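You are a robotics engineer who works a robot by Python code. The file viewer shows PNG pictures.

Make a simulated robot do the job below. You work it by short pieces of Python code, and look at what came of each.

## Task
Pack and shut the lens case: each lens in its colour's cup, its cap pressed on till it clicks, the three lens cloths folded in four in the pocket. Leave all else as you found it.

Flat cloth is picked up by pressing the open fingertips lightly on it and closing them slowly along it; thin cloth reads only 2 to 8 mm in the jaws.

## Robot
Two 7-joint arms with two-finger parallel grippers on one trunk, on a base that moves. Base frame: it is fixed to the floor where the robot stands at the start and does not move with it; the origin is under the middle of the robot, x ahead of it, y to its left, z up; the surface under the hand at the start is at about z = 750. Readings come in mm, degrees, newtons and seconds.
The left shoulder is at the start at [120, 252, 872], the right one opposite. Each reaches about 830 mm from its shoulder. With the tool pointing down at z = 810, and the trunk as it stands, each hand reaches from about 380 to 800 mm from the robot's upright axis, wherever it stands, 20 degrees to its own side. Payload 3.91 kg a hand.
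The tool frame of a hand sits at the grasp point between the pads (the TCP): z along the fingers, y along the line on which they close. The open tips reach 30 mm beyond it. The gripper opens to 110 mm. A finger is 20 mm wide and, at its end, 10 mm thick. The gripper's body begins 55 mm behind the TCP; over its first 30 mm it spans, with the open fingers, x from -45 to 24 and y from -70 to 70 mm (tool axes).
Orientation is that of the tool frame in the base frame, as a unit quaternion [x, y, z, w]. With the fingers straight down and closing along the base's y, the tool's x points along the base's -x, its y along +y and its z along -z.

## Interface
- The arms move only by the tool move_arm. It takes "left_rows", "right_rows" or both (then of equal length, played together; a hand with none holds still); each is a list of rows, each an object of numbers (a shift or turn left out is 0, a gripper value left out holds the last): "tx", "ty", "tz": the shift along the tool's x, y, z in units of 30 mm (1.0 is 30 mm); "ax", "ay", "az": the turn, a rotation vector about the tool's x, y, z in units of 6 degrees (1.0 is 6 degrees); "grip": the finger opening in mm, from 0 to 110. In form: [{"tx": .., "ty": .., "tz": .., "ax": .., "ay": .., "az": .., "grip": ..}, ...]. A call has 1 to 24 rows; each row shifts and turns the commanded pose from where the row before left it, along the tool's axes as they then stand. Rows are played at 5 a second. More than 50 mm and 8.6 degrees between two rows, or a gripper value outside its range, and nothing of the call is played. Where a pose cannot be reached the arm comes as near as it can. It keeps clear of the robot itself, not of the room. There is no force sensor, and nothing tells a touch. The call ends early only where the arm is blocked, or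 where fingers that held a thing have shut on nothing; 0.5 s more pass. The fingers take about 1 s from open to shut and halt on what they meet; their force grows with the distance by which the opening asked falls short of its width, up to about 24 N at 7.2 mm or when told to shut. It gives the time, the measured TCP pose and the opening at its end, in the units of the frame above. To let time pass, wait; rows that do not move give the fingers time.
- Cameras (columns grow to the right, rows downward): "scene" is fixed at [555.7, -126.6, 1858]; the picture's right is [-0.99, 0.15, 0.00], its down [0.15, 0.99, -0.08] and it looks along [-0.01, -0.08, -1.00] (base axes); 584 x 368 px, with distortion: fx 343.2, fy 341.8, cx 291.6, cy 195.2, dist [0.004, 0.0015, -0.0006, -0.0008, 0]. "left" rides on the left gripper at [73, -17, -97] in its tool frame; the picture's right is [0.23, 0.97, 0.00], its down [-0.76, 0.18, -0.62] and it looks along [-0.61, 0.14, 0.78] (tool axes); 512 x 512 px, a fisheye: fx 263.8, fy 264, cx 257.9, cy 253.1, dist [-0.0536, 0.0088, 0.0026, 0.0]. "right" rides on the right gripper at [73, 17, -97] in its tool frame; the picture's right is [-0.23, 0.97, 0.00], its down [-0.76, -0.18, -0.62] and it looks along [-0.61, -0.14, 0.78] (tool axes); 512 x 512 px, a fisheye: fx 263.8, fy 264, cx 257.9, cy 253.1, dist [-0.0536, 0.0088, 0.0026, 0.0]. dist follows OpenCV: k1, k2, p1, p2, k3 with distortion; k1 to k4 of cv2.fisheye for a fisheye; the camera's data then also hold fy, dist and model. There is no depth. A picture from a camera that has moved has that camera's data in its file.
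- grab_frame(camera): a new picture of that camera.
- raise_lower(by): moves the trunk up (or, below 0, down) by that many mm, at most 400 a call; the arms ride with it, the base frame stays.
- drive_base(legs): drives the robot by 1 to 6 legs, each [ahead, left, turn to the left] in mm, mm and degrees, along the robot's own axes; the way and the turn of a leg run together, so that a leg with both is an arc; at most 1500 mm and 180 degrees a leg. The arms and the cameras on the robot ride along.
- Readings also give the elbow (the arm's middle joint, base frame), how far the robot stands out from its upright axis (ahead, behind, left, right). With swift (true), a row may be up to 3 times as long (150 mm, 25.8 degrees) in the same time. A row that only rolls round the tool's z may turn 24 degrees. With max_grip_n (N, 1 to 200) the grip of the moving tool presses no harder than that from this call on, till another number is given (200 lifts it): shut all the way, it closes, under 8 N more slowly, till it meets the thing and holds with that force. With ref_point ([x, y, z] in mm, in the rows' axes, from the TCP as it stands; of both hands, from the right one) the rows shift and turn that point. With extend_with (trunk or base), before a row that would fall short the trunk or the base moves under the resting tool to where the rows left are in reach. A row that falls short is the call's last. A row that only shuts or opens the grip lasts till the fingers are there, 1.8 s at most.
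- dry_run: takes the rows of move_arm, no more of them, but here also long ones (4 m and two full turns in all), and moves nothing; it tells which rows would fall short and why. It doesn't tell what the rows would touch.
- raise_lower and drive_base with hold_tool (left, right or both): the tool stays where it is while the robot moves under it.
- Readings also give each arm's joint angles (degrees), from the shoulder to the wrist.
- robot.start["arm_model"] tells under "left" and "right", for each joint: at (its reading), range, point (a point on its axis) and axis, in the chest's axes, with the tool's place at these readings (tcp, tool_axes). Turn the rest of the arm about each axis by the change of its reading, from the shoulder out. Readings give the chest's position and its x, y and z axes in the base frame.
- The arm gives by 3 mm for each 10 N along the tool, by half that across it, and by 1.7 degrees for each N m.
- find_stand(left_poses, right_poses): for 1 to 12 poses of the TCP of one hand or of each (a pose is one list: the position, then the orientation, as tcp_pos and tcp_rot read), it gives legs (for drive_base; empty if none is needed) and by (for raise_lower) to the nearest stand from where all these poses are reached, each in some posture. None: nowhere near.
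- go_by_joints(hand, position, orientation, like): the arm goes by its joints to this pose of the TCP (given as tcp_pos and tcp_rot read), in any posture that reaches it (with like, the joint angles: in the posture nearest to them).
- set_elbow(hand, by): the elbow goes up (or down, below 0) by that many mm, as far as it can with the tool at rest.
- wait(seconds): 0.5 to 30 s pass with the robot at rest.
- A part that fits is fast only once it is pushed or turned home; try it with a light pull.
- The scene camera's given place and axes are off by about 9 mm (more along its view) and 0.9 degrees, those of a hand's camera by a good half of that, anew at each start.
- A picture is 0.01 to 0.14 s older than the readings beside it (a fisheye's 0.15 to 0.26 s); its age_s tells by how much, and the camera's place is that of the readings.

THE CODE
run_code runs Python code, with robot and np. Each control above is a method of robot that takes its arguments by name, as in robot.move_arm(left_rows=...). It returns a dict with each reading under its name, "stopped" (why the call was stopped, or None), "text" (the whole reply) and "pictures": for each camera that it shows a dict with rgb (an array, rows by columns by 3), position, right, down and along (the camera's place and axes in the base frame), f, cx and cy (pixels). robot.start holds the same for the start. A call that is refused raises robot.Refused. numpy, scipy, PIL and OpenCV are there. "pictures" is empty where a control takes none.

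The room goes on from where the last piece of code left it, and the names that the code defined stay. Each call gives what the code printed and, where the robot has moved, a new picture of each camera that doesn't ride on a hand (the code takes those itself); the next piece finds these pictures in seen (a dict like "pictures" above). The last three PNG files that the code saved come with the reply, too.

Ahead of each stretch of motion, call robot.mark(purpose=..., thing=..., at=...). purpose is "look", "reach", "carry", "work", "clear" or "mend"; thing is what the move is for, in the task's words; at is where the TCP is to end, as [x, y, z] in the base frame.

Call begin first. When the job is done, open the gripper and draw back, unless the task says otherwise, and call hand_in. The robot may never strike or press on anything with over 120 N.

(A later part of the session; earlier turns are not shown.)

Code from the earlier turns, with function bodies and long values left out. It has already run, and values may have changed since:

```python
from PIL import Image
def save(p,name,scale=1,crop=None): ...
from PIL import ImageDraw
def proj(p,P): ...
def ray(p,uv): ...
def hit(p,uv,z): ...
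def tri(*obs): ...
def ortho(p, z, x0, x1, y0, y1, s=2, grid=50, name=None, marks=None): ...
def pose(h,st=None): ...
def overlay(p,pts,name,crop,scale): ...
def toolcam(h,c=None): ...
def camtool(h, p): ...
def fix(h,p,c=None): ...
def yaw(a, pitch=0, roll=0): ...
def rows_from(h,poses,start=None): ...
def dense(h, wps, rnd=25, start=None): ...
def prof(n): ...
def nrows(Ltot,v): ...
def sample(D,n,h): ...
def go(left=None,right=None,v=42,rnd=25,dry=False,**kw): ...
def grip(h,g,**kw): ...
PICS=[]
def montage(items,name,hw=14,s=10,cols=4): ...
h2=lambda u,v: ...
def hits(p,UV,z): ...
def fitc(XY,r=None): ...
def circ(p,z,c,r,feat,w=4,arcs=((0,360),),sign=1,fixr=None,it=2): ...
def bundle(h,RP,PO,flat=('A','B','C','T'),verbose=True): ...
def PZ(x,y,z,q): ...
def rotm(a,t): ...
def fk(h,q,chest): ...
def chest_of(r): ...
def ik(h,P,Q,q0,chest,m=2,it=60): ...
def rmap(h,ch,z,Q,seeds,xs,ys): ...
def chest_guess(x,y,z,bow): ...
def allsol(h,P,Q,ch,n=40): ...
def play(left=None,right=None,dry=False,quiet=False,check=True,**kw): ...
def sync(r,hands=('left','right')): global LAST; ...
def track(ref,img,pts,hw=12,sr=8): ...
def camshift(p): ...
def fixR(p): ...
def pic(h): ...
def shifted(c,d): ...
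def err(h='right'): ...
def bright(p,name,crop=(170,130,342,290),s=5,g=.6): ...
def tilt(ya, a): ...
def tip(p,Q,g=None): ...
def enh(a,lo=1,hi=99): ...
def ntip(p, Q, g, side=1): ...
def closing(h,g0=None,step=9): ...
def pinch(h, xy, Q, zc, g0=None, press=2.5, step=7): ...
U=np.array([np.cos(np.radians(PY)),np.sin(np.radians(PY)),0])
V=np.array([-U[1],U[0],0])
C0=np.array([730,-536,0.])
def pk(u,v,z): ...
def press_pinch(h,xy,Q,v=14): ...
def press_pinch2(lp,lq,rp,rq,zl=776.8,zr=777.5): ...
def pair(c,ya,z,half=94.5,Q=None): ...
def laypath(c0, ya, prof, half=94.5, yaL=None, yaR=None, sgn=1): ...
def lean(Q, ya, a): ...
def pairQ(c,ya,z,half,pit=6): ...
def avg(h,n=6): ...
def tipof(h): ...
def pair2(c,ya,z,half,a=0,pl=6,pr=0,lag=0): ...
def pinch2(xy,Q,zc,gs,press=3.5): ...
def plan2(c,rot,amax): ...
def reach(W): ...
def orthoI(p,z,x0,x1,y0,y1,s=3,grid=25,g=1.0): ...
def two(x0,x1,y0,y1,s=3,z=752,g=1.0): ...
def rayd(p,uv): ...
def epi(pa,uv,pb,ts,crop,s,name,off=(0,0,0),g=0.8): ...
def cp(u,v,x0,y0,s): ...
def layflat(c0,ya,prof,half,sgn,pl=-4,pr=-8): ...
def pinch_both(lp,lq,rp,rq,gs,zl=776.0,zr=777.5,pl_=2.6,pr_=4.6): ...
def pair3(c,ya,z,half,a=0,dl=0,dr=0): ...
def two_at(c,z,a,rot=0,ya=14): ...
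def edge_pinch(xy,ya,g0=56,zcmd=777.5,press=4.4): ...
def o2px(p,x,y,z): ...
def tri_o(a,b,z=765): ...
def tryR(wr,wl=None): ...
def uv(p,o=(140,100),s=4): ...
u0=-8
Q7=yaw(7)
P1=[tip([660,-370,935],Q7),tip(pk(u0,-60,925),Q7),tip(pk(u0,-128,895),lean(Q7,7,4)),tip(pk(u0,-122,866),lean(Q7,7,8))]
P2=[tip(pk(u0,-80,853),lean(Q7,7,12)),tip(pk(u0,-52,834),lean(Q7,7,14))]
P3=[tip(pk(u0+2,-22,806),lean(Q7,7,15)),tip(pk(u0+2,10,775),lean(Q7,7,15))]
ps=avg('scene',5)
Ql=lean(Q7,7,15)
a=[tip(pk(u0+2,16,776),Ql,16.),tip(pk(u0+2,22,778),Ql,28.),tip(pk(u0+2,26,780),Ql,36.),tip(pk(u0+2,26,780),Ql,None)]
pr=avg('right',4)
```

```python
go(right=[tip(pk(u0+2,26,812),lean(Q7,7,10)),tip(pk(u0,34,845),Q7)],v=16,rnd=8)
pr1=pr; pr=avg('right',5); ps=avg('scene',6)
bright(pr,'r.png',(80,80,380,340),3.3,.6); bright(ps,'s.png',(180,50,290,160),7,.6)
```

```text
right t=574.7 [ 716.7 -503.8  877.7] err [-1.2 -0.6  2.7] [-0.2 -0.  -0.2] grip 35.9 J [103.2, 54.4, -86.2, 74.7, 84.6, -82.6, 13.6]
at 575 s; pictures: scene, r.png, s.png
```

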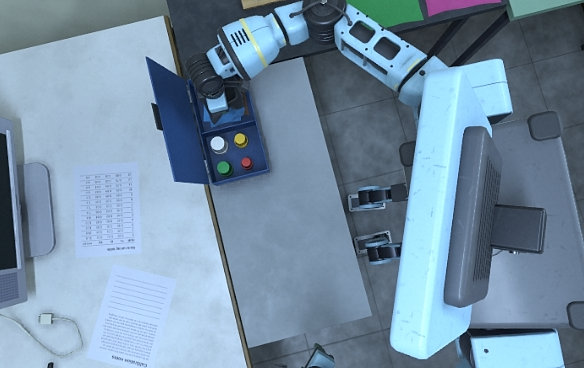

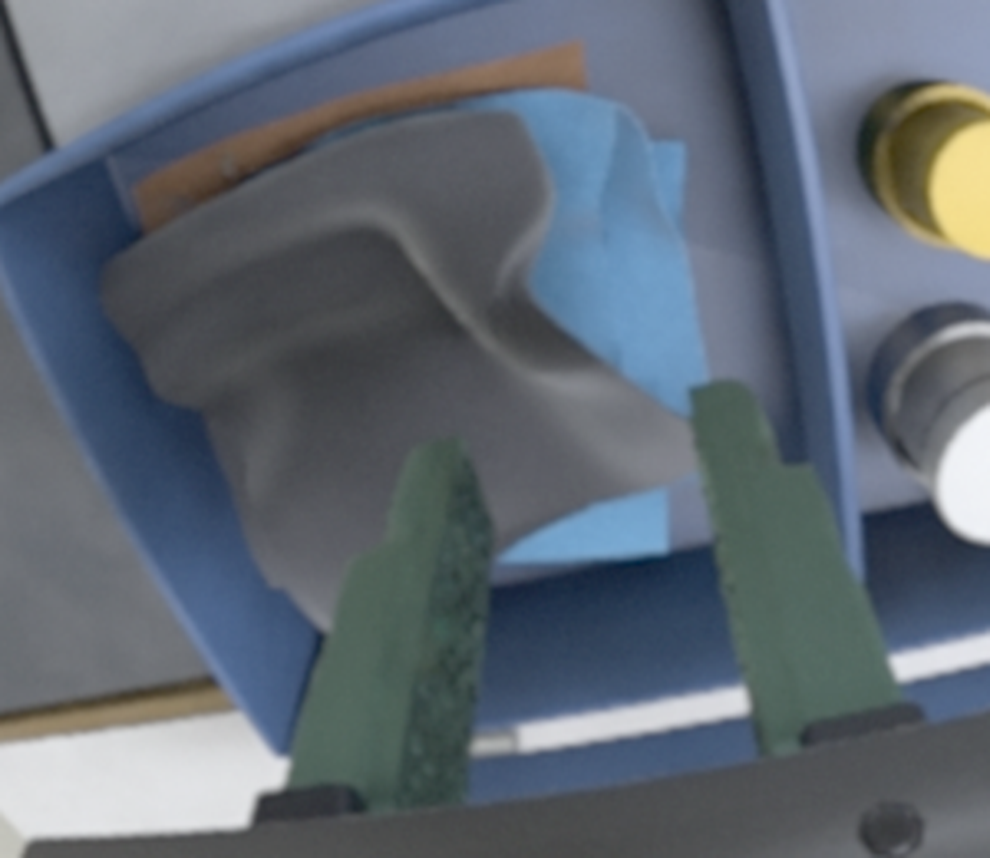

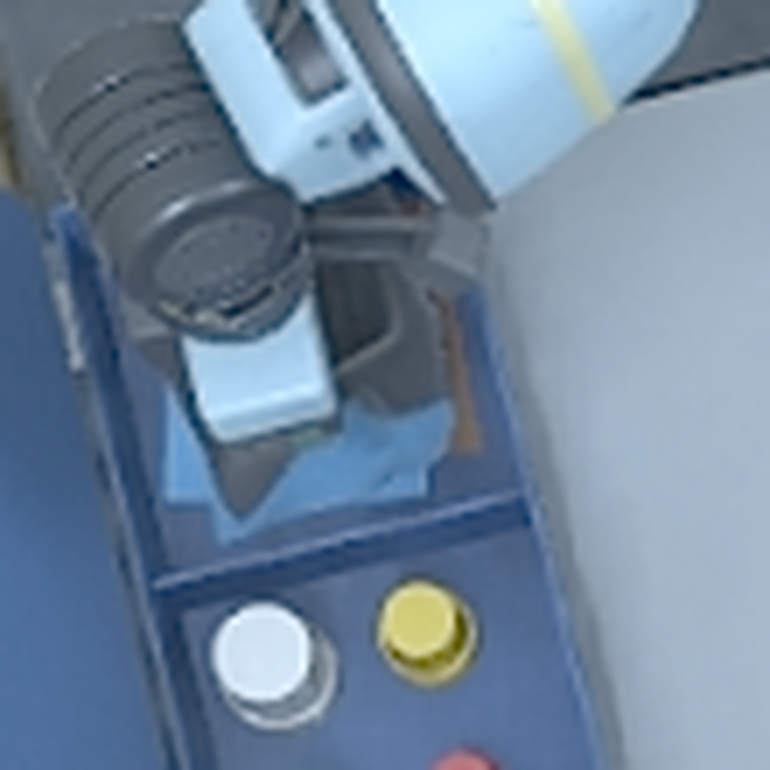

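```python
def u1(P): return np.array(P)/2.9+(80,50)
def u2(P): return np.array(P)/3.3+(80,80)
def uvz(X): d=X-C0; return np.array([d@U,d@V,X[2]]).round()
for nm,a,b in [('near corner',(478,213),(515,114)),('near knee',(528,335),(553,200)),('notch',(495,430),(527,278)),('ridge near',(315,345),(385,222)),('right near',(57,375),(102,285)),('right step',(172,512),(200,408)),('blue corner',(720,262),(685,144)),('brown corner',(601,113),(583,43))]:
    X,e=tri((pr1,u1(a)),(pr,u2(b))); print(nm,uvz(X),e)
print(uvz(pr['position']),uvz(pr1['position']))
Image.fromarray(np.hstack([orthoI(pr,790,630,830,-640,-440,3.3,10,.7),orthoI(ps,790,617,817,-646,-446,3.3,10,.7)])).save('o.png')
```

```text
near corner [-61.  29. 777.] [array([0.2, 0.3]), array([-0.1, -0.2])]
near knee [-38.  33. 778.] [array([-0.5, -0.7]), array([0.4, 0.4])]
notch [-21.  22. 780.] [array([-1. , -1.1]), array([0.8, 0.7])]
ridge near [-46.  -4. 786.] [array([-0.2, -0.4]), array([0.2, 0.2])]
right near [-55. -81. 783.] [array([-0.6, -1.2]), array([0.5, 1. ])]
right step [ -9. -73. 776.] [array([-2. , -2.5]), array([1.8, 2. ])]
blue corner [-40.  66. 751.] [array([-0., -0.]), array([0., 0.])]
brown corner [-72.  47. 741.] [array([0.2, 0.8]), array([-0.2, -0.5])]
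[-83.  50. 971.] [-81.  73. 898.]
at 575 s; pictures: o.png
```

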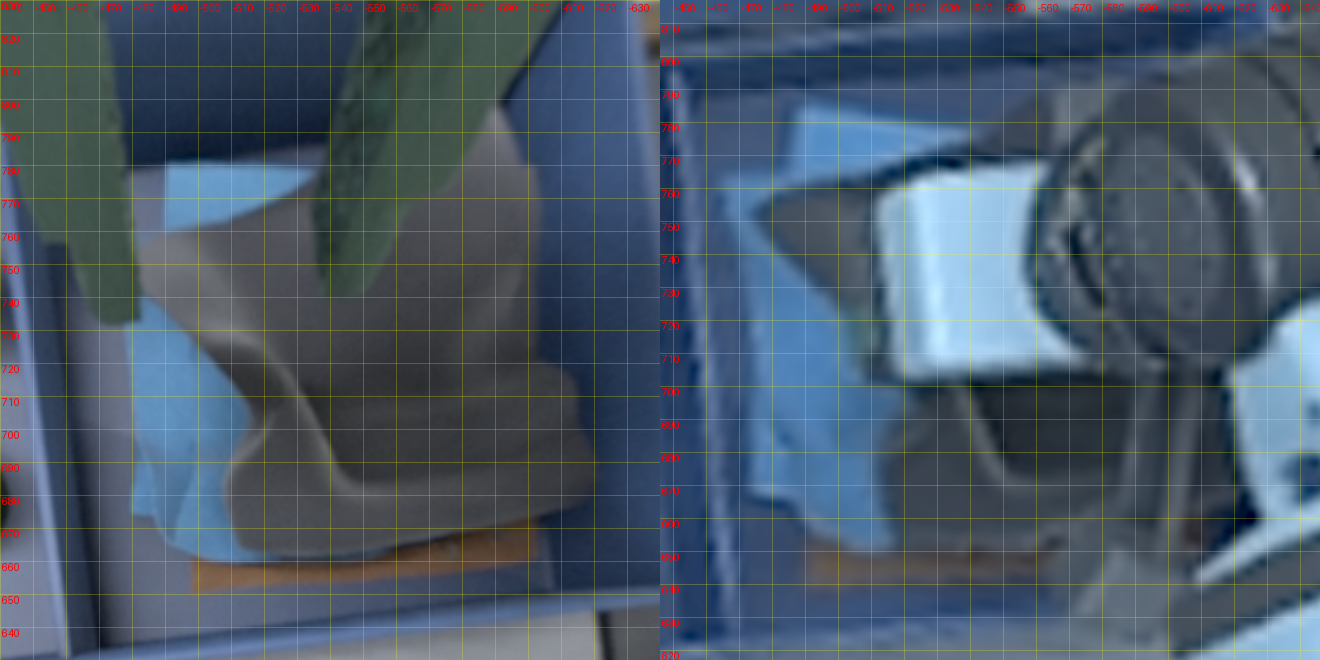

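```python
Qs=yaw(43); ns=np.array([-np.sin(np.radians(43)),np.cos(np.radians(43)),0]); cs=pk(-29,-6.5,0)+[1.5,0.7,0]
robot.mark(purpose='work',thing='folded dark lens cloth: smooth the ridge',at=list((cs+[0,0,793]).round()))
go(right=[tip(cs+[0,0,815],Qs,52),tip(cs+[0,0,763],Qs,52)],v=18,rnd=8)
pr=avg('right',4)
bright(pr,'r.png',(80,60,420,340),2.9,.6)
```

```text
right t=578.5 [ 701.9 -546.   796.1] err [-1.6 -0.7  3.1] [-0.2  0.2  0.1] grip 51.7 J [96.0, 54.7, -89.5, 66.9, 85.5, -72.0, -30.0]
at 579 s; pictures: scene, r.png
```

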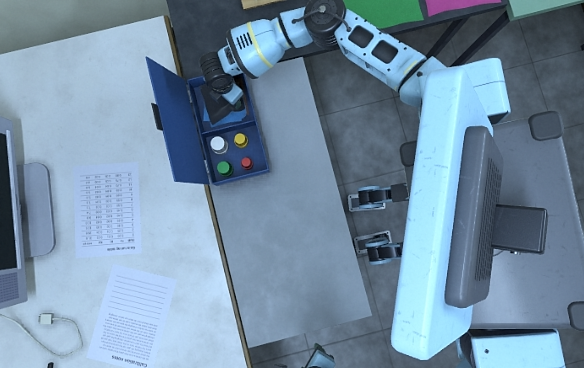

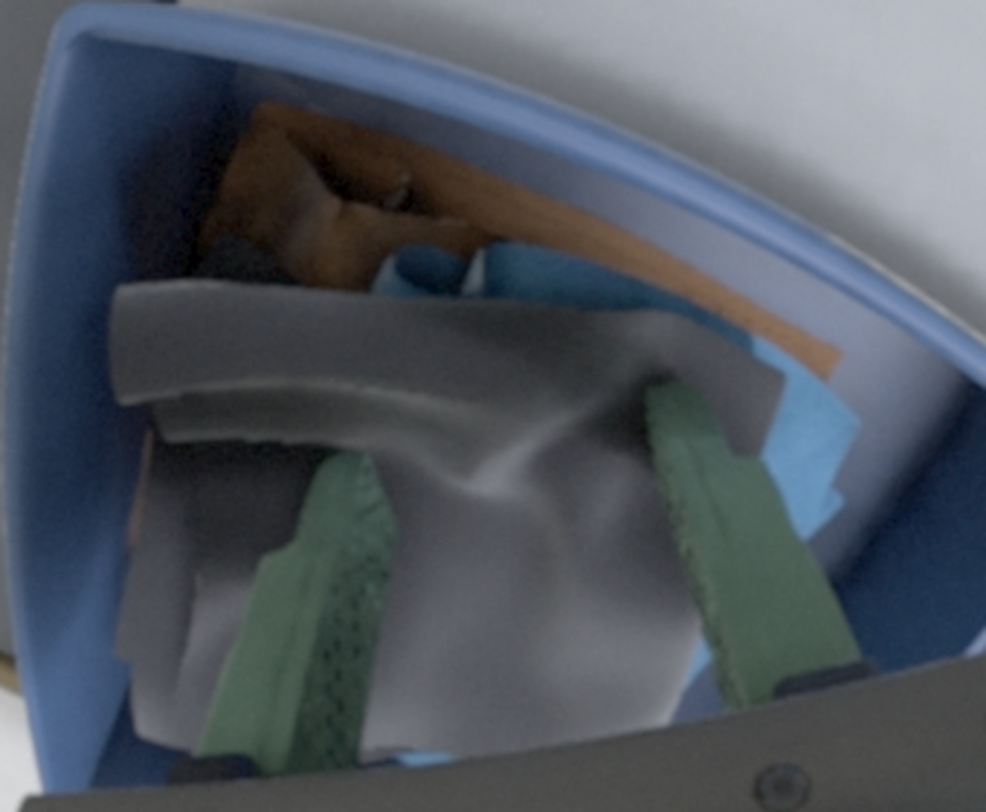

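```python
play(right=[tip(cs+3*ns+[0,0,763],Qs,58.),tip(cs+6*ns+[0,0,763],Qs,64.),tip(cs+6*ns+[0,0,763],Qs,None),tip(cs+6*ns+[0,0,763],Qs,None)])
robot.mark(purpose='clear',thing='folded dark lens cloth',at=[700,-540,900])
go(right=[tip(cs+6*ns+[0,0,810],Qs),tip([700,-540,870],yaw(20))],v=24,rnd=10)
pr=avg('right',5); ps=avg('scene',6)
bright(pr,'r.png',(100,90,380,330),3.5,.6); bright(ps,'s.png',(180,50,290,160),7,.6)
Image.fromarray(np.hstack([orthoI(pr,785,630,830,-640,-440,3.3,10,.7),orthoI(ps,785,617,817,-646,-446,3.3,10,.7)])).save('o.png')
```

```text
right t=579.6 [ 697.5 -542.2  795.9] err [-1.9 -1.3  2.9] [-0.1  0.1  0.1] grip 63.8 J [95.8, 55.4, -89.6, 69.0, 85.0, -71.8, -28.6]
right t=581.9 [ 697.9 -540.5  902.8] err [-2.1 -0.5  2.8] [-0.2 -0.  -0.2] grip 63.8 J [106.1, 60.0, -87.2, 76.9, 86.5, -84.3, -2.8]
at 582 s; pictures: scene, r.png, s.png, o.png
```

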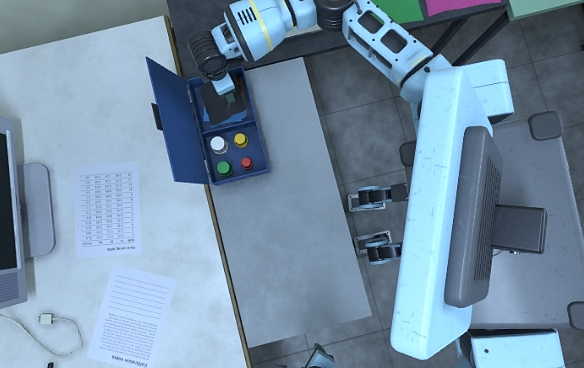

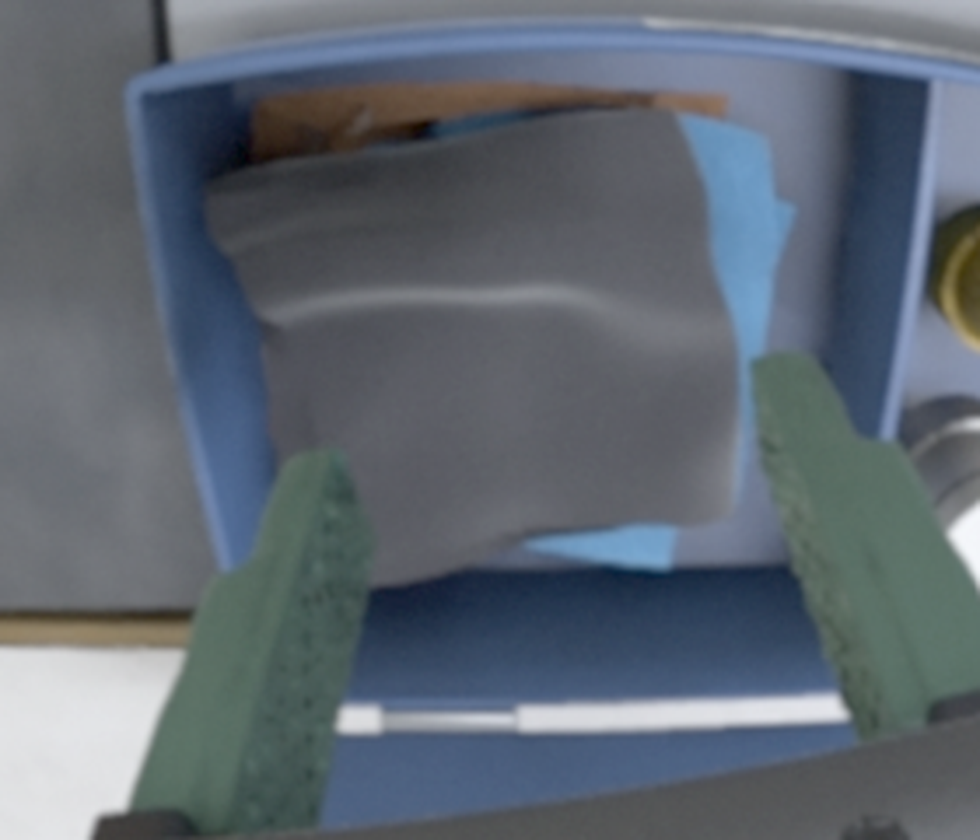

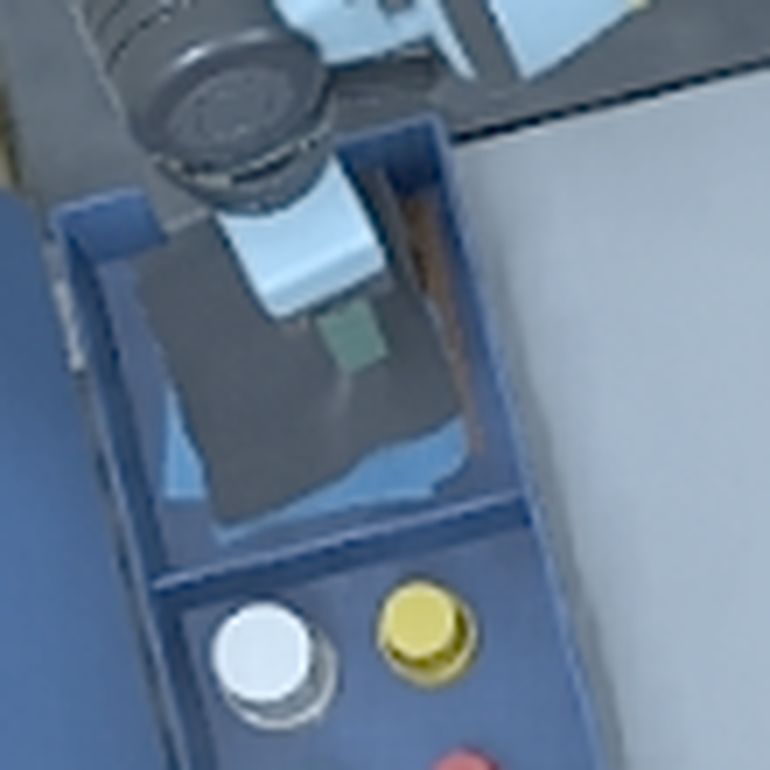

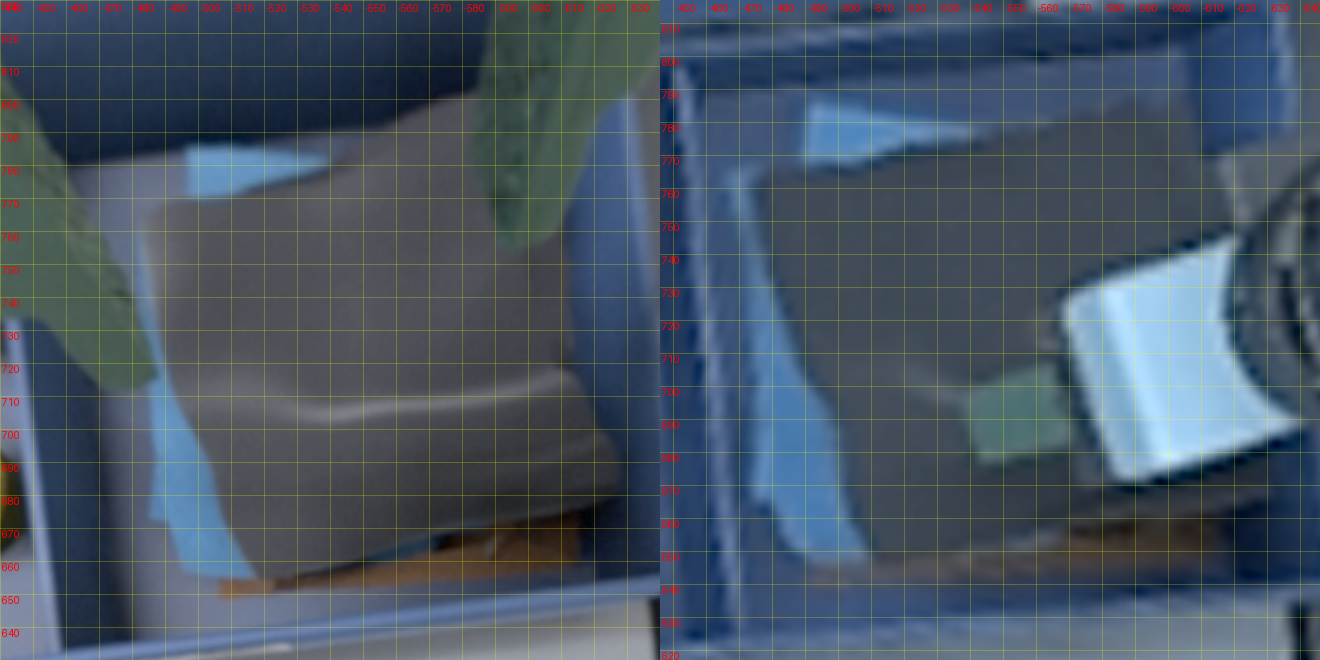

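```python
pso=dict(ps); pso['position']=ps['position']+np.array([12,6,0])
for nm,a,b in [('near right',(375,168),(207,185)),('near left',(462,412),(678,112)),('far left',(222,527),(733,520)),('case near right',(437,118),(130,88)),('blue far corner',(165,498),(668,572))]:
    X,e=tri((pso,np.array(a)/7+(180,50)),(pr,np.array(b)/3.5+(100,90))); print(nm,uvz(X),e)
ps=avg('scene',10)
bright(ps,'s.png',(135,45,285,200),6.5,.6)
bright(pr,'r.png',(0,0,512,400),2,.6)
print(len(PICS))
```

```text
near right [-59. -84. 782.] [array([-0.2, -0.4]), array([ 1.4, -0.4])]
near left [-68.  32. 759.] [array([ 0.1, -0. ]), array([0.1, 0.4])]
far left [ 55.  56. 766.] [array([-0.4, -0.3]), array([ 1., -1.])]
case near right [-95. -62. 862.] [array([-0.1, -1. ]), array([ 5.1, -0.4])]
blue far corner [ 76.  36. 766.] [array([-0.2, -0.1]), array([ 0.5, -0.3])]
534
at 582 s; pictures: s.png, r.png
```

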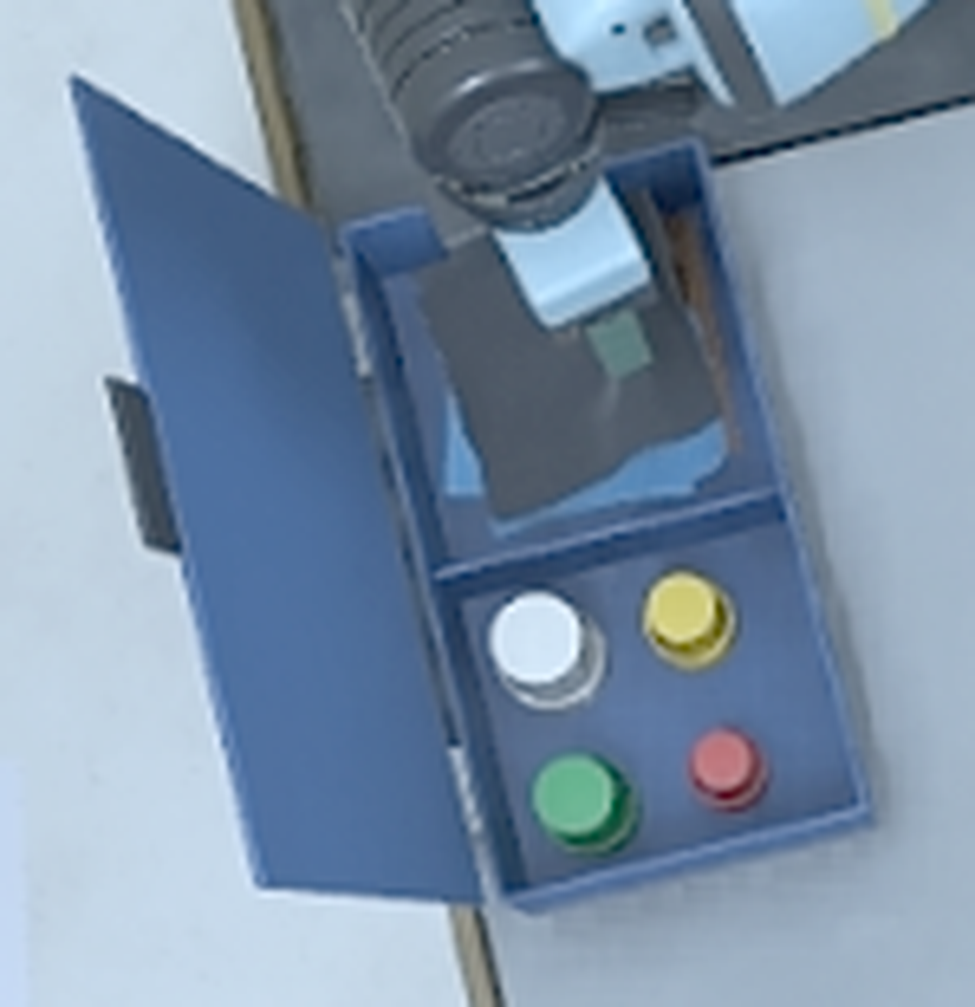

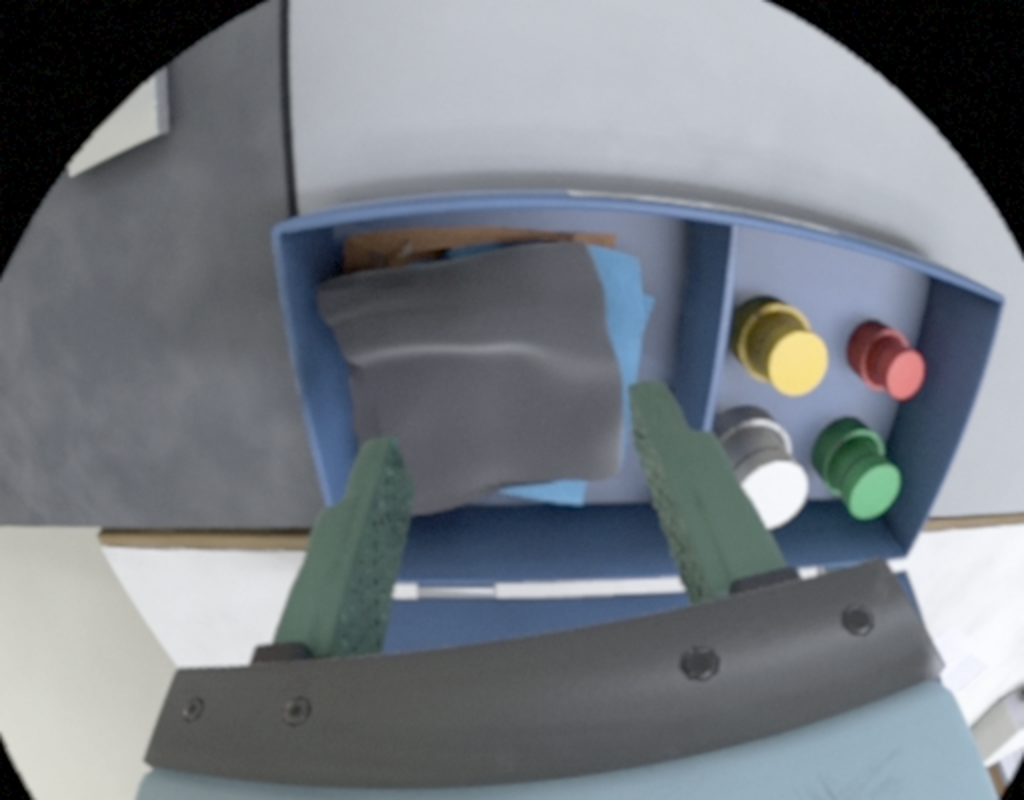

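```python
T=np.array([866,-440,1000.])
res=[]
for i,(h,p,L_) in enumerate(PICS):
    q=fixR(p) if h=='right' else fix(h,p)
    d=T-q['position']
    if d@q['along']<=0: continue
    uv_=proj(q,T)
    r=np.hypot(uv_[0]-257,uv_[1]-253)
    if r<250 and (uv_[1]<275 or r>225 and uv_[1]<330): res.append((i,h,uv_.round(),round(np.linalg.norm(d)),q['position'].round()))
last=None
for r in res:
    if last is None or not np.allclose(r[4],last,atol=3): print(r)
    last=r[4]
for P in [(72,75),(258,885),(107,378),(146,547),(145,388),(180,553),(330,228),(482,902),(345,290),(366,372),(457,748),(482,880)]:
    print(P,[uvz(hit(pso,np.array(P)/6.5+(135,45),z)) for z in (815,995,1015)])
```

```text
(242, 'left', array([127.,  41.]), 649, array([ 557.,  130., 1035.]))
(72, 75) [array([ 189., -195.,  815.]), array([137., -87., 995.]), array([ 132.,  -75., 1015.])]
(258, 885) [array([199., 213., 815.]), array([146., 251., 995.]), array([ 140.,  255., 1015.])]
(107, 378) [array([209., -44., 815.]), array([154.,  38., 995.]), array([ 148.,   47., 1015.])]
(146, 547) [array([211.,  41., 815.]), array([155., 109., 995.]), array([ 149.,  116., 1015.])]
(145, 388) [array([193., -35., 815.]), array([140.,  46., 995.]), array([ 135.,   55., 1015.])]
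(180, 553) [array([196.,  48., 815.]), array([143., 115., 995.]), array([ 137.,  122., 1015.])]
(330, 228) [array([ 88., -88., 815.]), array([ 54.,   2., 995.]), array([  50.,   12., 1015.])]
(482, 902) [array([100., 249., 815.]), array([ 64., 281., 995.]), array([  60.,  284., 1015.])]
(345, 290) [array([ 89., -56., 815.]), array([ 54.,  28., 995.]), array([  51.,   38., 1015.])]
(366, 372) [array([ 89., -14., 815.]), array([ 55.,  63., 995.]), array([  51.,   72., 1015.])]
(457, 748) [array([ 93., 175., 815.]), array([ 58., 219., 995.]), array([  54.,  224., 1015.])]
(482, 880) [array([ 97., 239., 815.]), array([ 61., 272., 995.]), array([  57.,  276., 1015.])]
at 582 s; pictures: none, as the robot has not moved
```

```python
h,p,_=PICS[242]; q=fix(h,p)
bright(q,'l.png',(70,0,230,130),6,.7)
cands=[]
for i,(h,p,L_) in enumerate(PICS):
    q_=fixR(p) if h=='right' else fix(h,p)
    Tm=pk(140,250,992)
    d=Tm-q_['position']
    if d@q_['along']<=0: continue
    uv_=proj(q_,Tm); r=np.hypot(uv_[0]-257,uv_[1]-253)
    if r<262 and uv_[1]<345: cands.append((i,h,uv_.round(),round(np.linalg.norm(d)),q_['position'].round()))
last=None
for r in cands:
    if last is None or not np.allclose(r[4],last,atol=3): print(r)
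    last=r[4]
```

```text
(184, 'right', array([305., 323.]), 394, array([ 630., -514., 1221.]))
(235, 'right', array([ 22., 149.]), 387, array([ 542., -222., 1235.]))
(242, 'left', array([94., 54.]), 491, array([ 557.,  130., 1035.]))
(243, 'right', array([363., 315.]), 442, array([ 519.,  -87., 1236.]))
at 582 s; pictures: l.png
```

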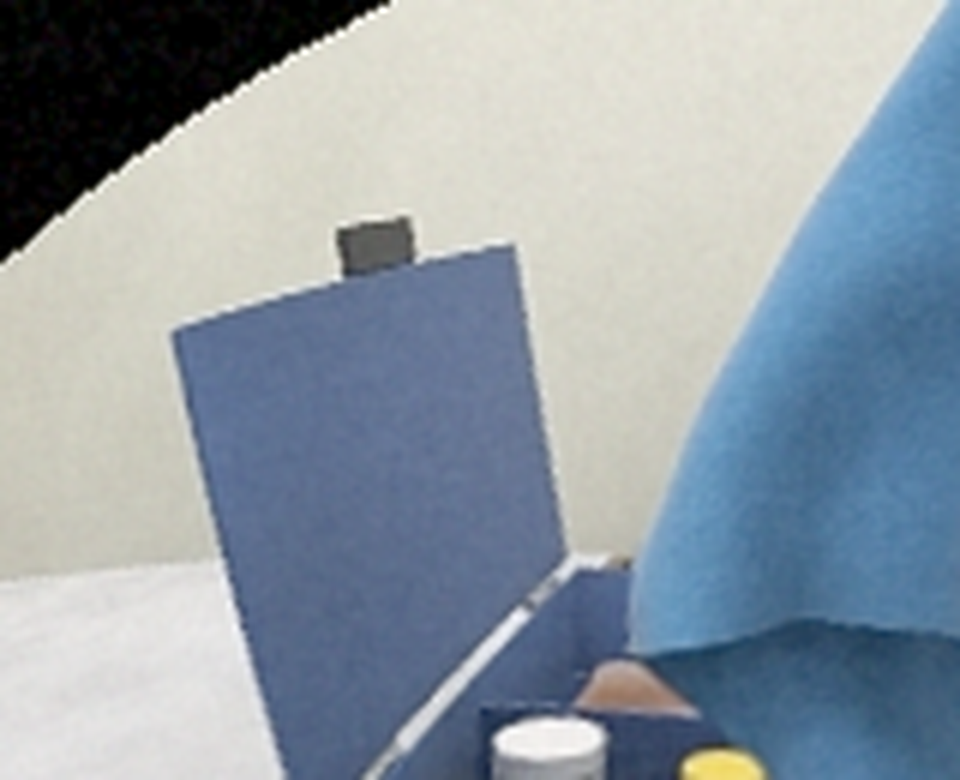

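```python
qo=dict(q); qo['position']=q['position']+np.array([1,14,3])
def ul(P): return np.array(P)/6+(70,0)-0.5
def us(P): return np.array(P)/6.5+(135,45)-0.5
for nm,a,b in [('lid right',(516,244),(72,75)),('lid left',(173,332),(258,885)),('tab right',(411,217),(107,378)),('tab left',(335,230),(146,547)),('tab base r',(415,264),(145,388)),('tab base l',(343,281),(180,553)),('lid foot right',(567,555),(330,228)),('hinge r',(540,597),(355,331))]:
    X,e=tri((qo,ul(a)),(pso,us(b))); print(nm,uvz(X),e)
ims=[]
for i in (184,235,243):
    h,p,_=PICS[i]; ims.append((255*(p['rgb']/255.)**.7).astype(np.uint8))
save(np.hstack(ims),'l.png',1)
# hinge from right-hand pictures
print([uvz(hit(pr,np.array(P)/2-.5,z)) for P in [(420,592),(495,591),(450,581),(450,600),(905,553),(905,572),(275,232),(1002,298)] for z in (815,)])
```

```text
lid right [136. -91. 991.] [array([-1.3, -0.1]), array([ 1.3, -0.6])]
lid left [145. 247. 991.] [array([-1.5, -0. ]), array([ 0.9, -0.7])]
tab right [ 145.   44. 1014.] [array([-1.7, -0.1]), array([ 1.5, -0.8])]
tab left [ 148.  113. 1013.] [array([-1.1, -0.1]), array([ 0.9, -0.5])]
tab base r [140.  42. 992.] [array([-1.1, -0.1]), array([ 1. , -0.5])]
tab base l [143. 111. 991.] [array([-0.9, -0.1]), array([ 0.7, -0.4])]
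lid foot right [ 87. -87. 821.] [array([-0.5, -0.1]), array([ 0.4, -0.2])]
hinge r [ 88. -39. 812.] [array([-0.8, -0.1]), array([ 0.7, -0.3])]
[array([ 92., -52., 815.]), array([ 91., -13., 815.]), array([ 84., -35., 815.]), array([ 98., -37., 815.]), array([ 75., 240., 815.]), array([ 93., 252., 815.]), array([-91., -87., 815.]), array([-93., 240., 815.])]
at 582 s; pictures: l.png
```

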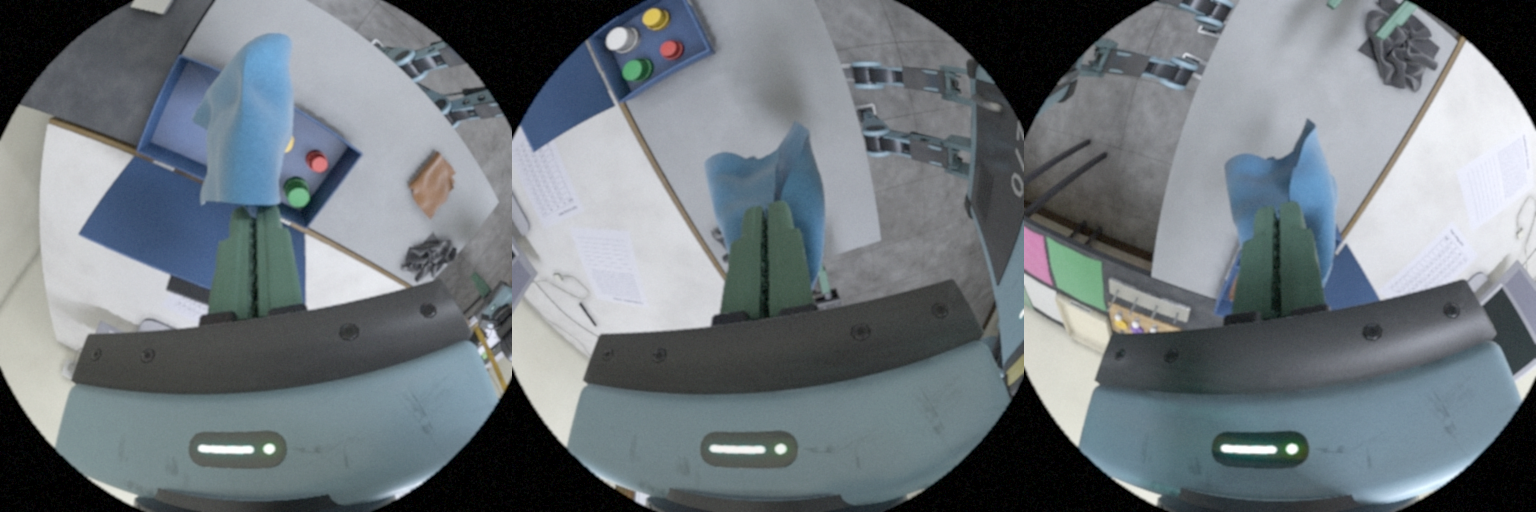

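```python
HU,HZ,TV=89.,815.,84.
def lidpose(th,r,off=0,phi=None,g=None):
    phi=62-0.495*th if phi is None else phi
    c,s=np.cos(np.radians(th)),np.sin(np.radians(th))
    u=HU-r*c+off*s; z=HZ+r*s+off*c
    return tip(pk(u,TV,z)+[1.5,0.7,-2.7],lean(yaw(97),97,phi),g)
A1=[tip(pk(0,45,965),lean(yaw(55),97,5),50),tip(pk(85,80,1045),lean(yaw(92),97,10),50),lidpose(103.5,232,0,10,50)]
A2=[lidpose(105,184,0,10)]
ARC=[lidpose(t,np.interp(t,[15,60],[189,184])) for t in (90,75,60,45,30,15,0)]
print(tryR(A1+A2)); print(tryR(A1+A2+ARC))
```

```text
every row is in reach
every row is in reach
at 582 s; pictures: scene
```

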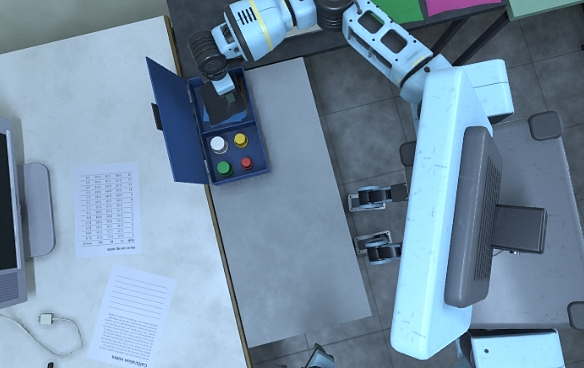

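```python
robot.mark(purpose='reach',thing='lid of the lens case: its tab',at=list(A1[-1][0].round()))
pr0=pr
go(right=A1,v=40,rnd=20)
pr=avg('right',5); ps=avg('scene',6)
im=Image.fromarray((255*(pr['rgb']/255.)**.6).astype(np.uint8)).resize((1024,1024),Image.LANCZOS); D=ImageDraw.Draw(im)
def lidpt(th,r,v): return pk(HU-r*np.cos(np.radians(th)),v,HZ+r*np.sin(np.radians(th)))
for X in [lidpt(105.5,206,49),lidpt(105.5,206,119),lidpt(105.5,184,49),lidpt(105.5,184,119),lidpt(105.5,184,-82),lidpt(105.5,184,250),lidpt(0,0,-82),lidpt(0,0,250),pk(-90,-83,813),pk(-90,251,813)]:
    c=(proj(pr,X)+.5)*2; D.ellipse([c[0]-3,c[1]-3,c[0]+3,c[1]+3],outline=(255,0,255))
im.save('r.png'); bright(ps,'s.png',(135,45,285,200),6.5,.6)
```

```text
right t=585.4 [ 857.1 -435.9 1069.8] err [-1.1 -0.8  2.4] [-0.3  0.2 -0. ] grip 49.7 J [122.3, 22.8, -81.0, 26.8, 82.7, -91.6, -93.2]
at 585 s; pictures: scene, r.png, s.png
```

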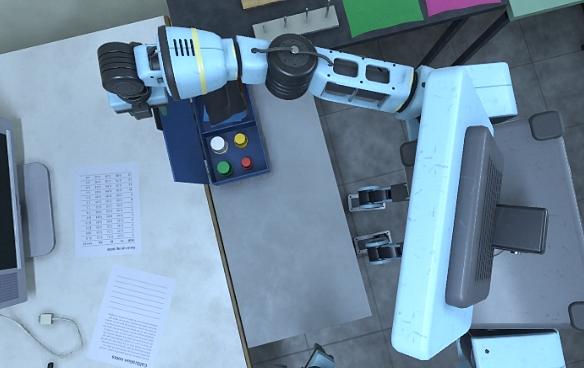

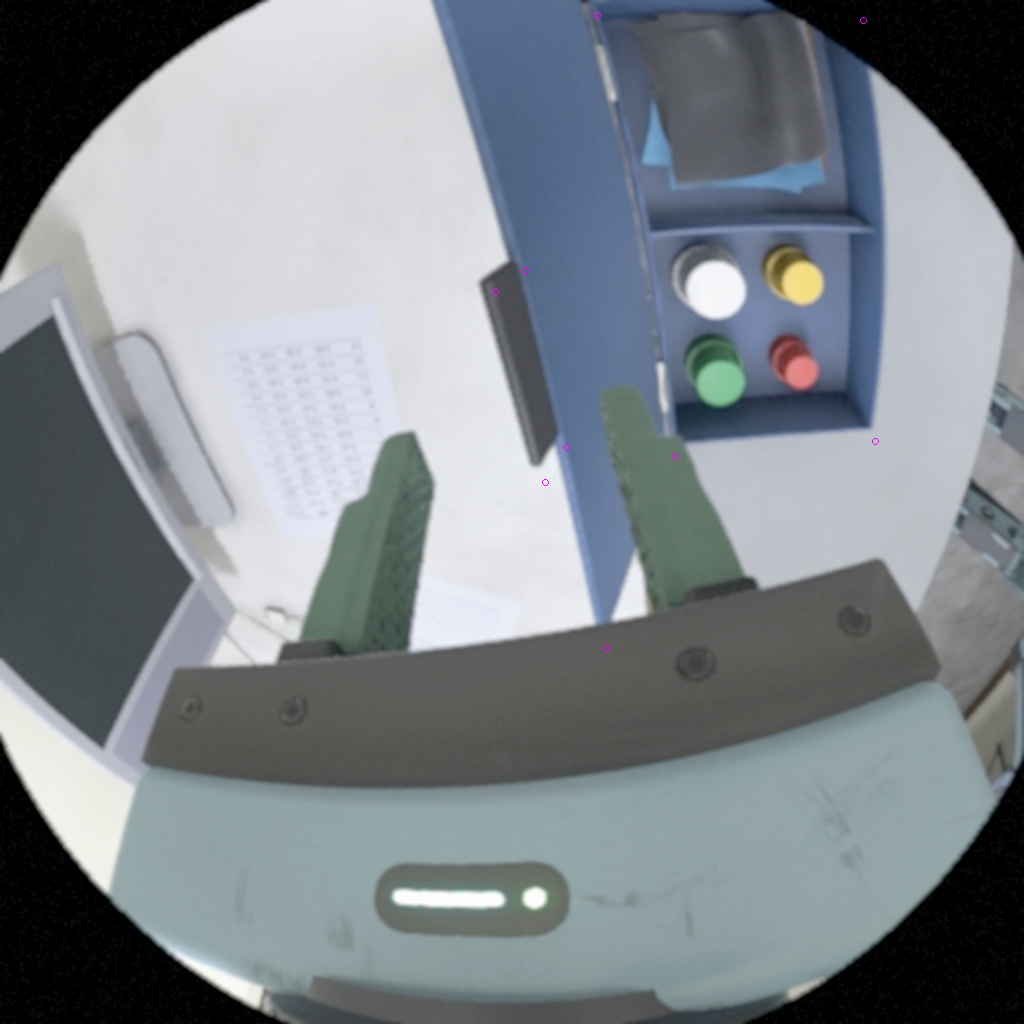

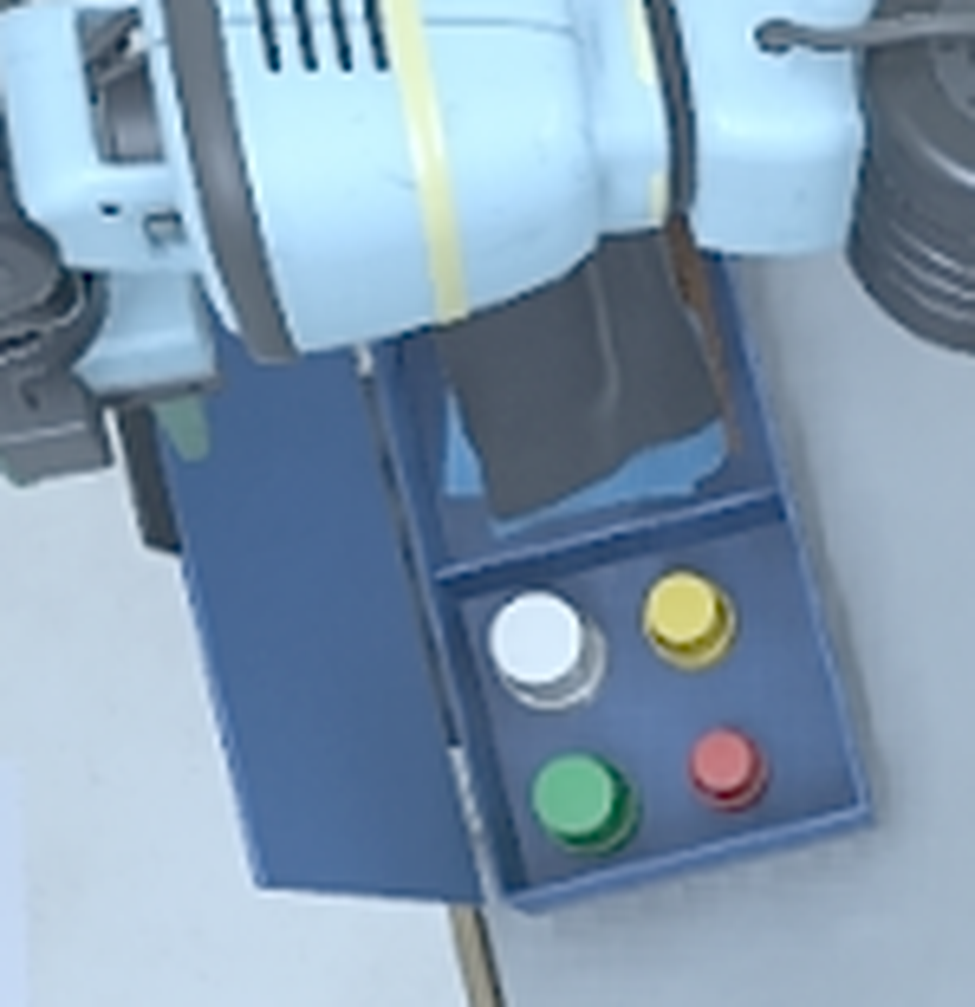

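```python
bright(pr,'r.png',(280,0,450,130),6,.6)
def ua(P): return np.array(P)/3.5+(100,90)-.5
def ub(P): return np.array(P)/2-.5
for nm,a,b in [('dark near right',ua((207,190)),ub((800,18))),('dark near left',ua((678,112)),ub((828,152))),('dark far left',ua((733,520)),ub((680,180))),('blue far corner',ua((668,572)),ub((642,164))),('case near left',ub((1002,298)),ub((872,427))),('divider near',ub((733,226)),ub((872,229))),('yellow cap',ub((797,363)),ub((800,283))),('green cap',ub((870,490)),ub((720,382)))]:
    X,e=tri((pr0,a),(pr,b)); print(nm,uvz(X),e)
for P in [(481,281),(532,465),(514,261),(557,433)]:
    print(P,[uvz(hit(pr,ub(P),z)) for z in (991,1013)])
```

```text
dark near right [-57. -88. 777.] [array([ 0.2, -0. ]), array([ 0. , -0.1])]
dark near left [-68.  26. 759.] [array([-5.7,  0.7]), array([1. , 3.1])]
dark far left [ 56.  48. 766.] [array([-5.1,  0.5]), array([1.4, 3.4])]
blue far corner [ 81.  32. 759.] [array([-3.3,  0.3]), array([0.8, 2.3])]
case near left [-90. 244. 808.] [array([-3.3,  0.7]), array([1.6, 2. ])]
divider near [-86.  81. 793.] [array([-5.1,  0.8]), array([1.4, 2.7])]
yellow cap [-25. 128. 786.] [array([-4.6,  0.6]), array([1.6, 2.8])]
green cap [ 46. 204. 790.] [array([-2.6,  0.2]), array([1.2, 1.9])]
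(481, 281) [array([154.,  50., 991.]), array([ 148.,   45., 1013.])]
(532, 465) [array([154., 126., 991.]), array([ 147.,  111., 1013.])]
(514, 261) [array([141.,  45., 991.]), array([ 137.,   41., 1013.])]
(557, 433) [array([141., 113., 991.]), array([ 136.,  100., 1013.])]
at 585 s; pictures: r.png
```

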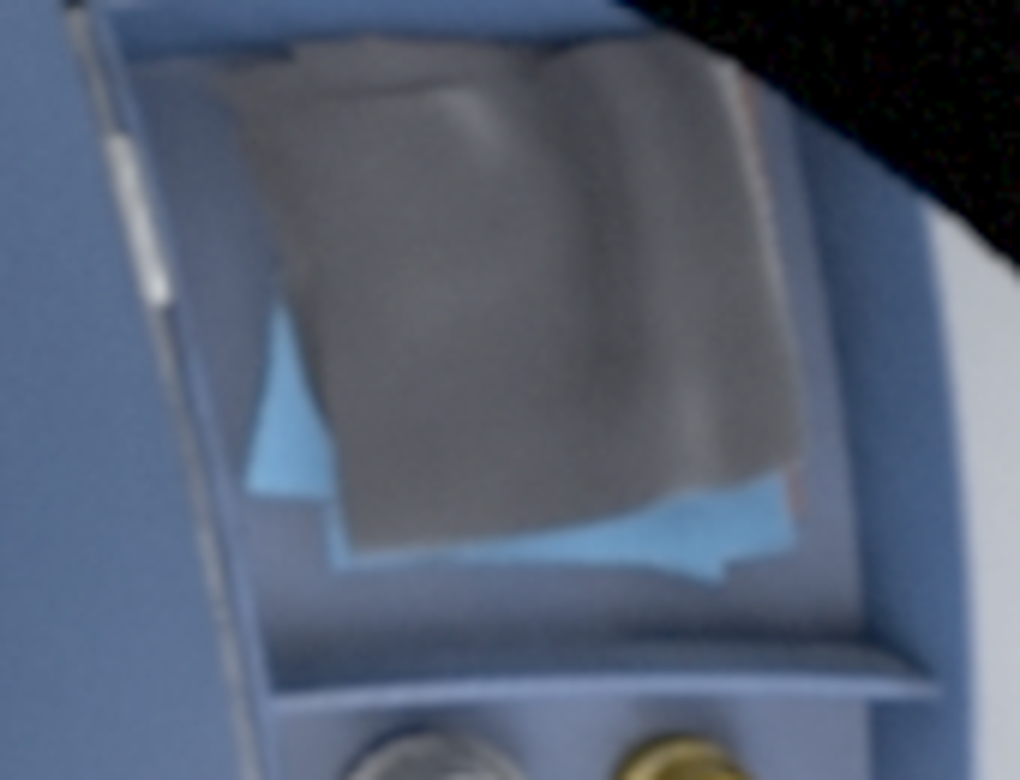

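```python
go(right=[lidpose(105,184,0,10,38)],v=18)
robot.mark(purpose='work',thing='lid of the lens case: swing it shut',at=list(lidpose(0,189)[0].round()))
ARC1=[lidpose(t,184,0,None,26) for t in (100,95,90,85,80,75,70)]
go(right=ARC1,v=16,rnd=5)
pr=avg('right',4); ps=avg('scene',4)
bright(pr,'r.png',(0,0,512,400),2,.6)
```

```text
right t=586.5 [ 850.5 -437.  1021.5] err [-1.2 -1.1  1.9] [-0.2  0.1 -0. ] grip 37.8 J [118.3, 28.9, -83.9, 38.6, 85.2, -87.1, -87.4]
right t=588.9 [ 731.2 -451.3 1013.8] err [-2.3 -0.9  2. ] [-0.2 -0.   0. ] grip 26.0 J [112.5, 64.2, -81.8, 99.9, 76.3, -72.1, -60.1]
at 589 s; pictures: scene, r.png
```

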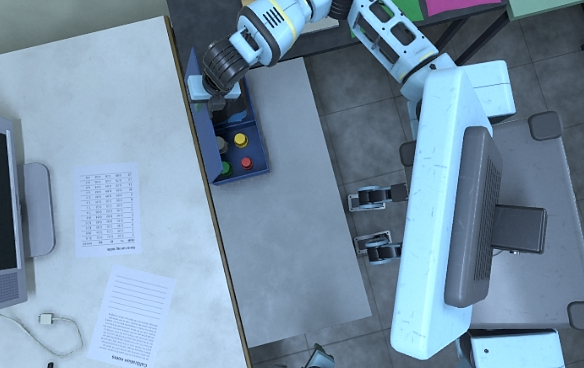

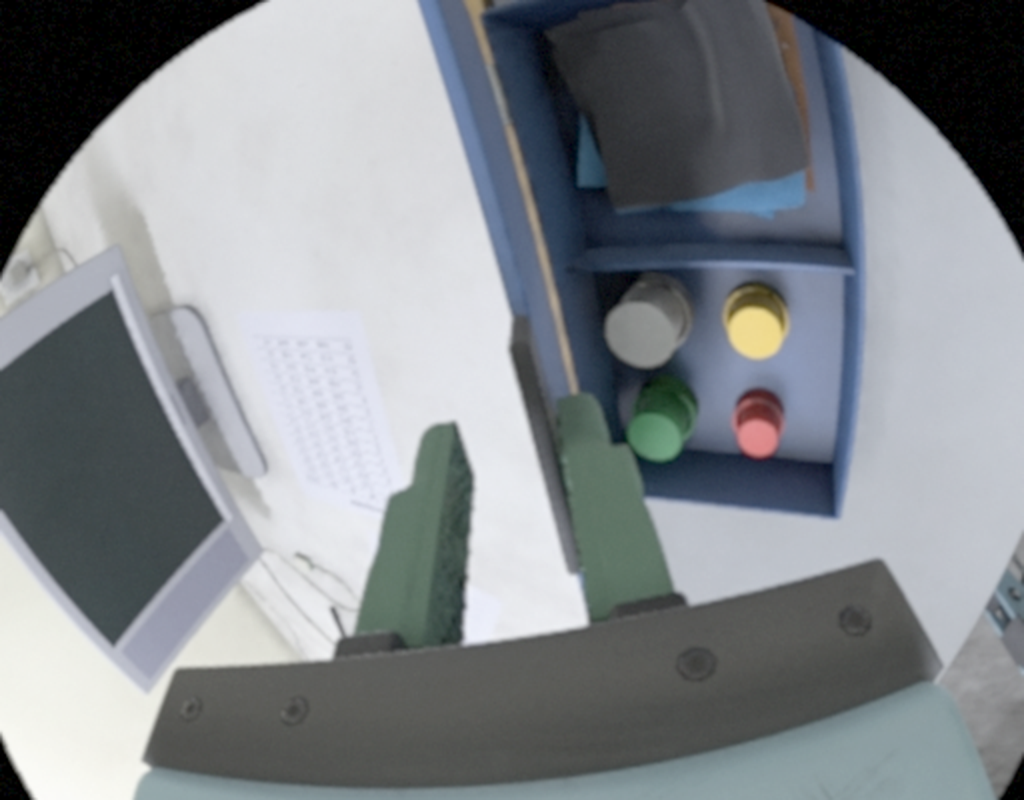

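```python
def at_v(p,P,v):
    d=ray(p,P); t=(v-(p['position']-C0)@V)/(d@V); X=p['position']+t*d; u=(X-C0)@U
    return round(np.hypot(u-HU,X[2]-HZ),1),round(np.degrees(np.arctan2(X[2]-HZ,HU-u)),1)
print('tab end right',at_v(pr,ub((515,351)),46),'end left',at_v(pr,ub((572,572)),113),'base right',at_v(pr,ub((520,317)),46),'finger tip',at_v(pr,ub((560,400)),74))
ARC2=[lidpose(t,np.interp(t,[15,60],[189,184]),0,None,26) for t in np.arange(65,14,-5)]
go(right=ARC2,v=17,rnd=5)
pr=avg('right',4); ps=avg('scene',4)
bright(pr,'r.png',(150,50,420,330),3.5,.6)
```

```text
tab end right (np.float64(217.4), np.float64(66.0)) end left (np.float64(208.0), np.float64(66.2)) base right (np.float64(197.2), np.float64(66.1)) finger tip (np.float64(185.0), np.float64(65.0))
right t=592.0 [ 602.4 -466.4  881.1] err [-1.7 -0.1  2.5] [-0.2  0.2 -0.1] grip 26.0 J [85.1, 88.7, -94.0, 128.9, 3.1, -34.8, -6.4]
at 592 s; pictures: scene, r.png
```

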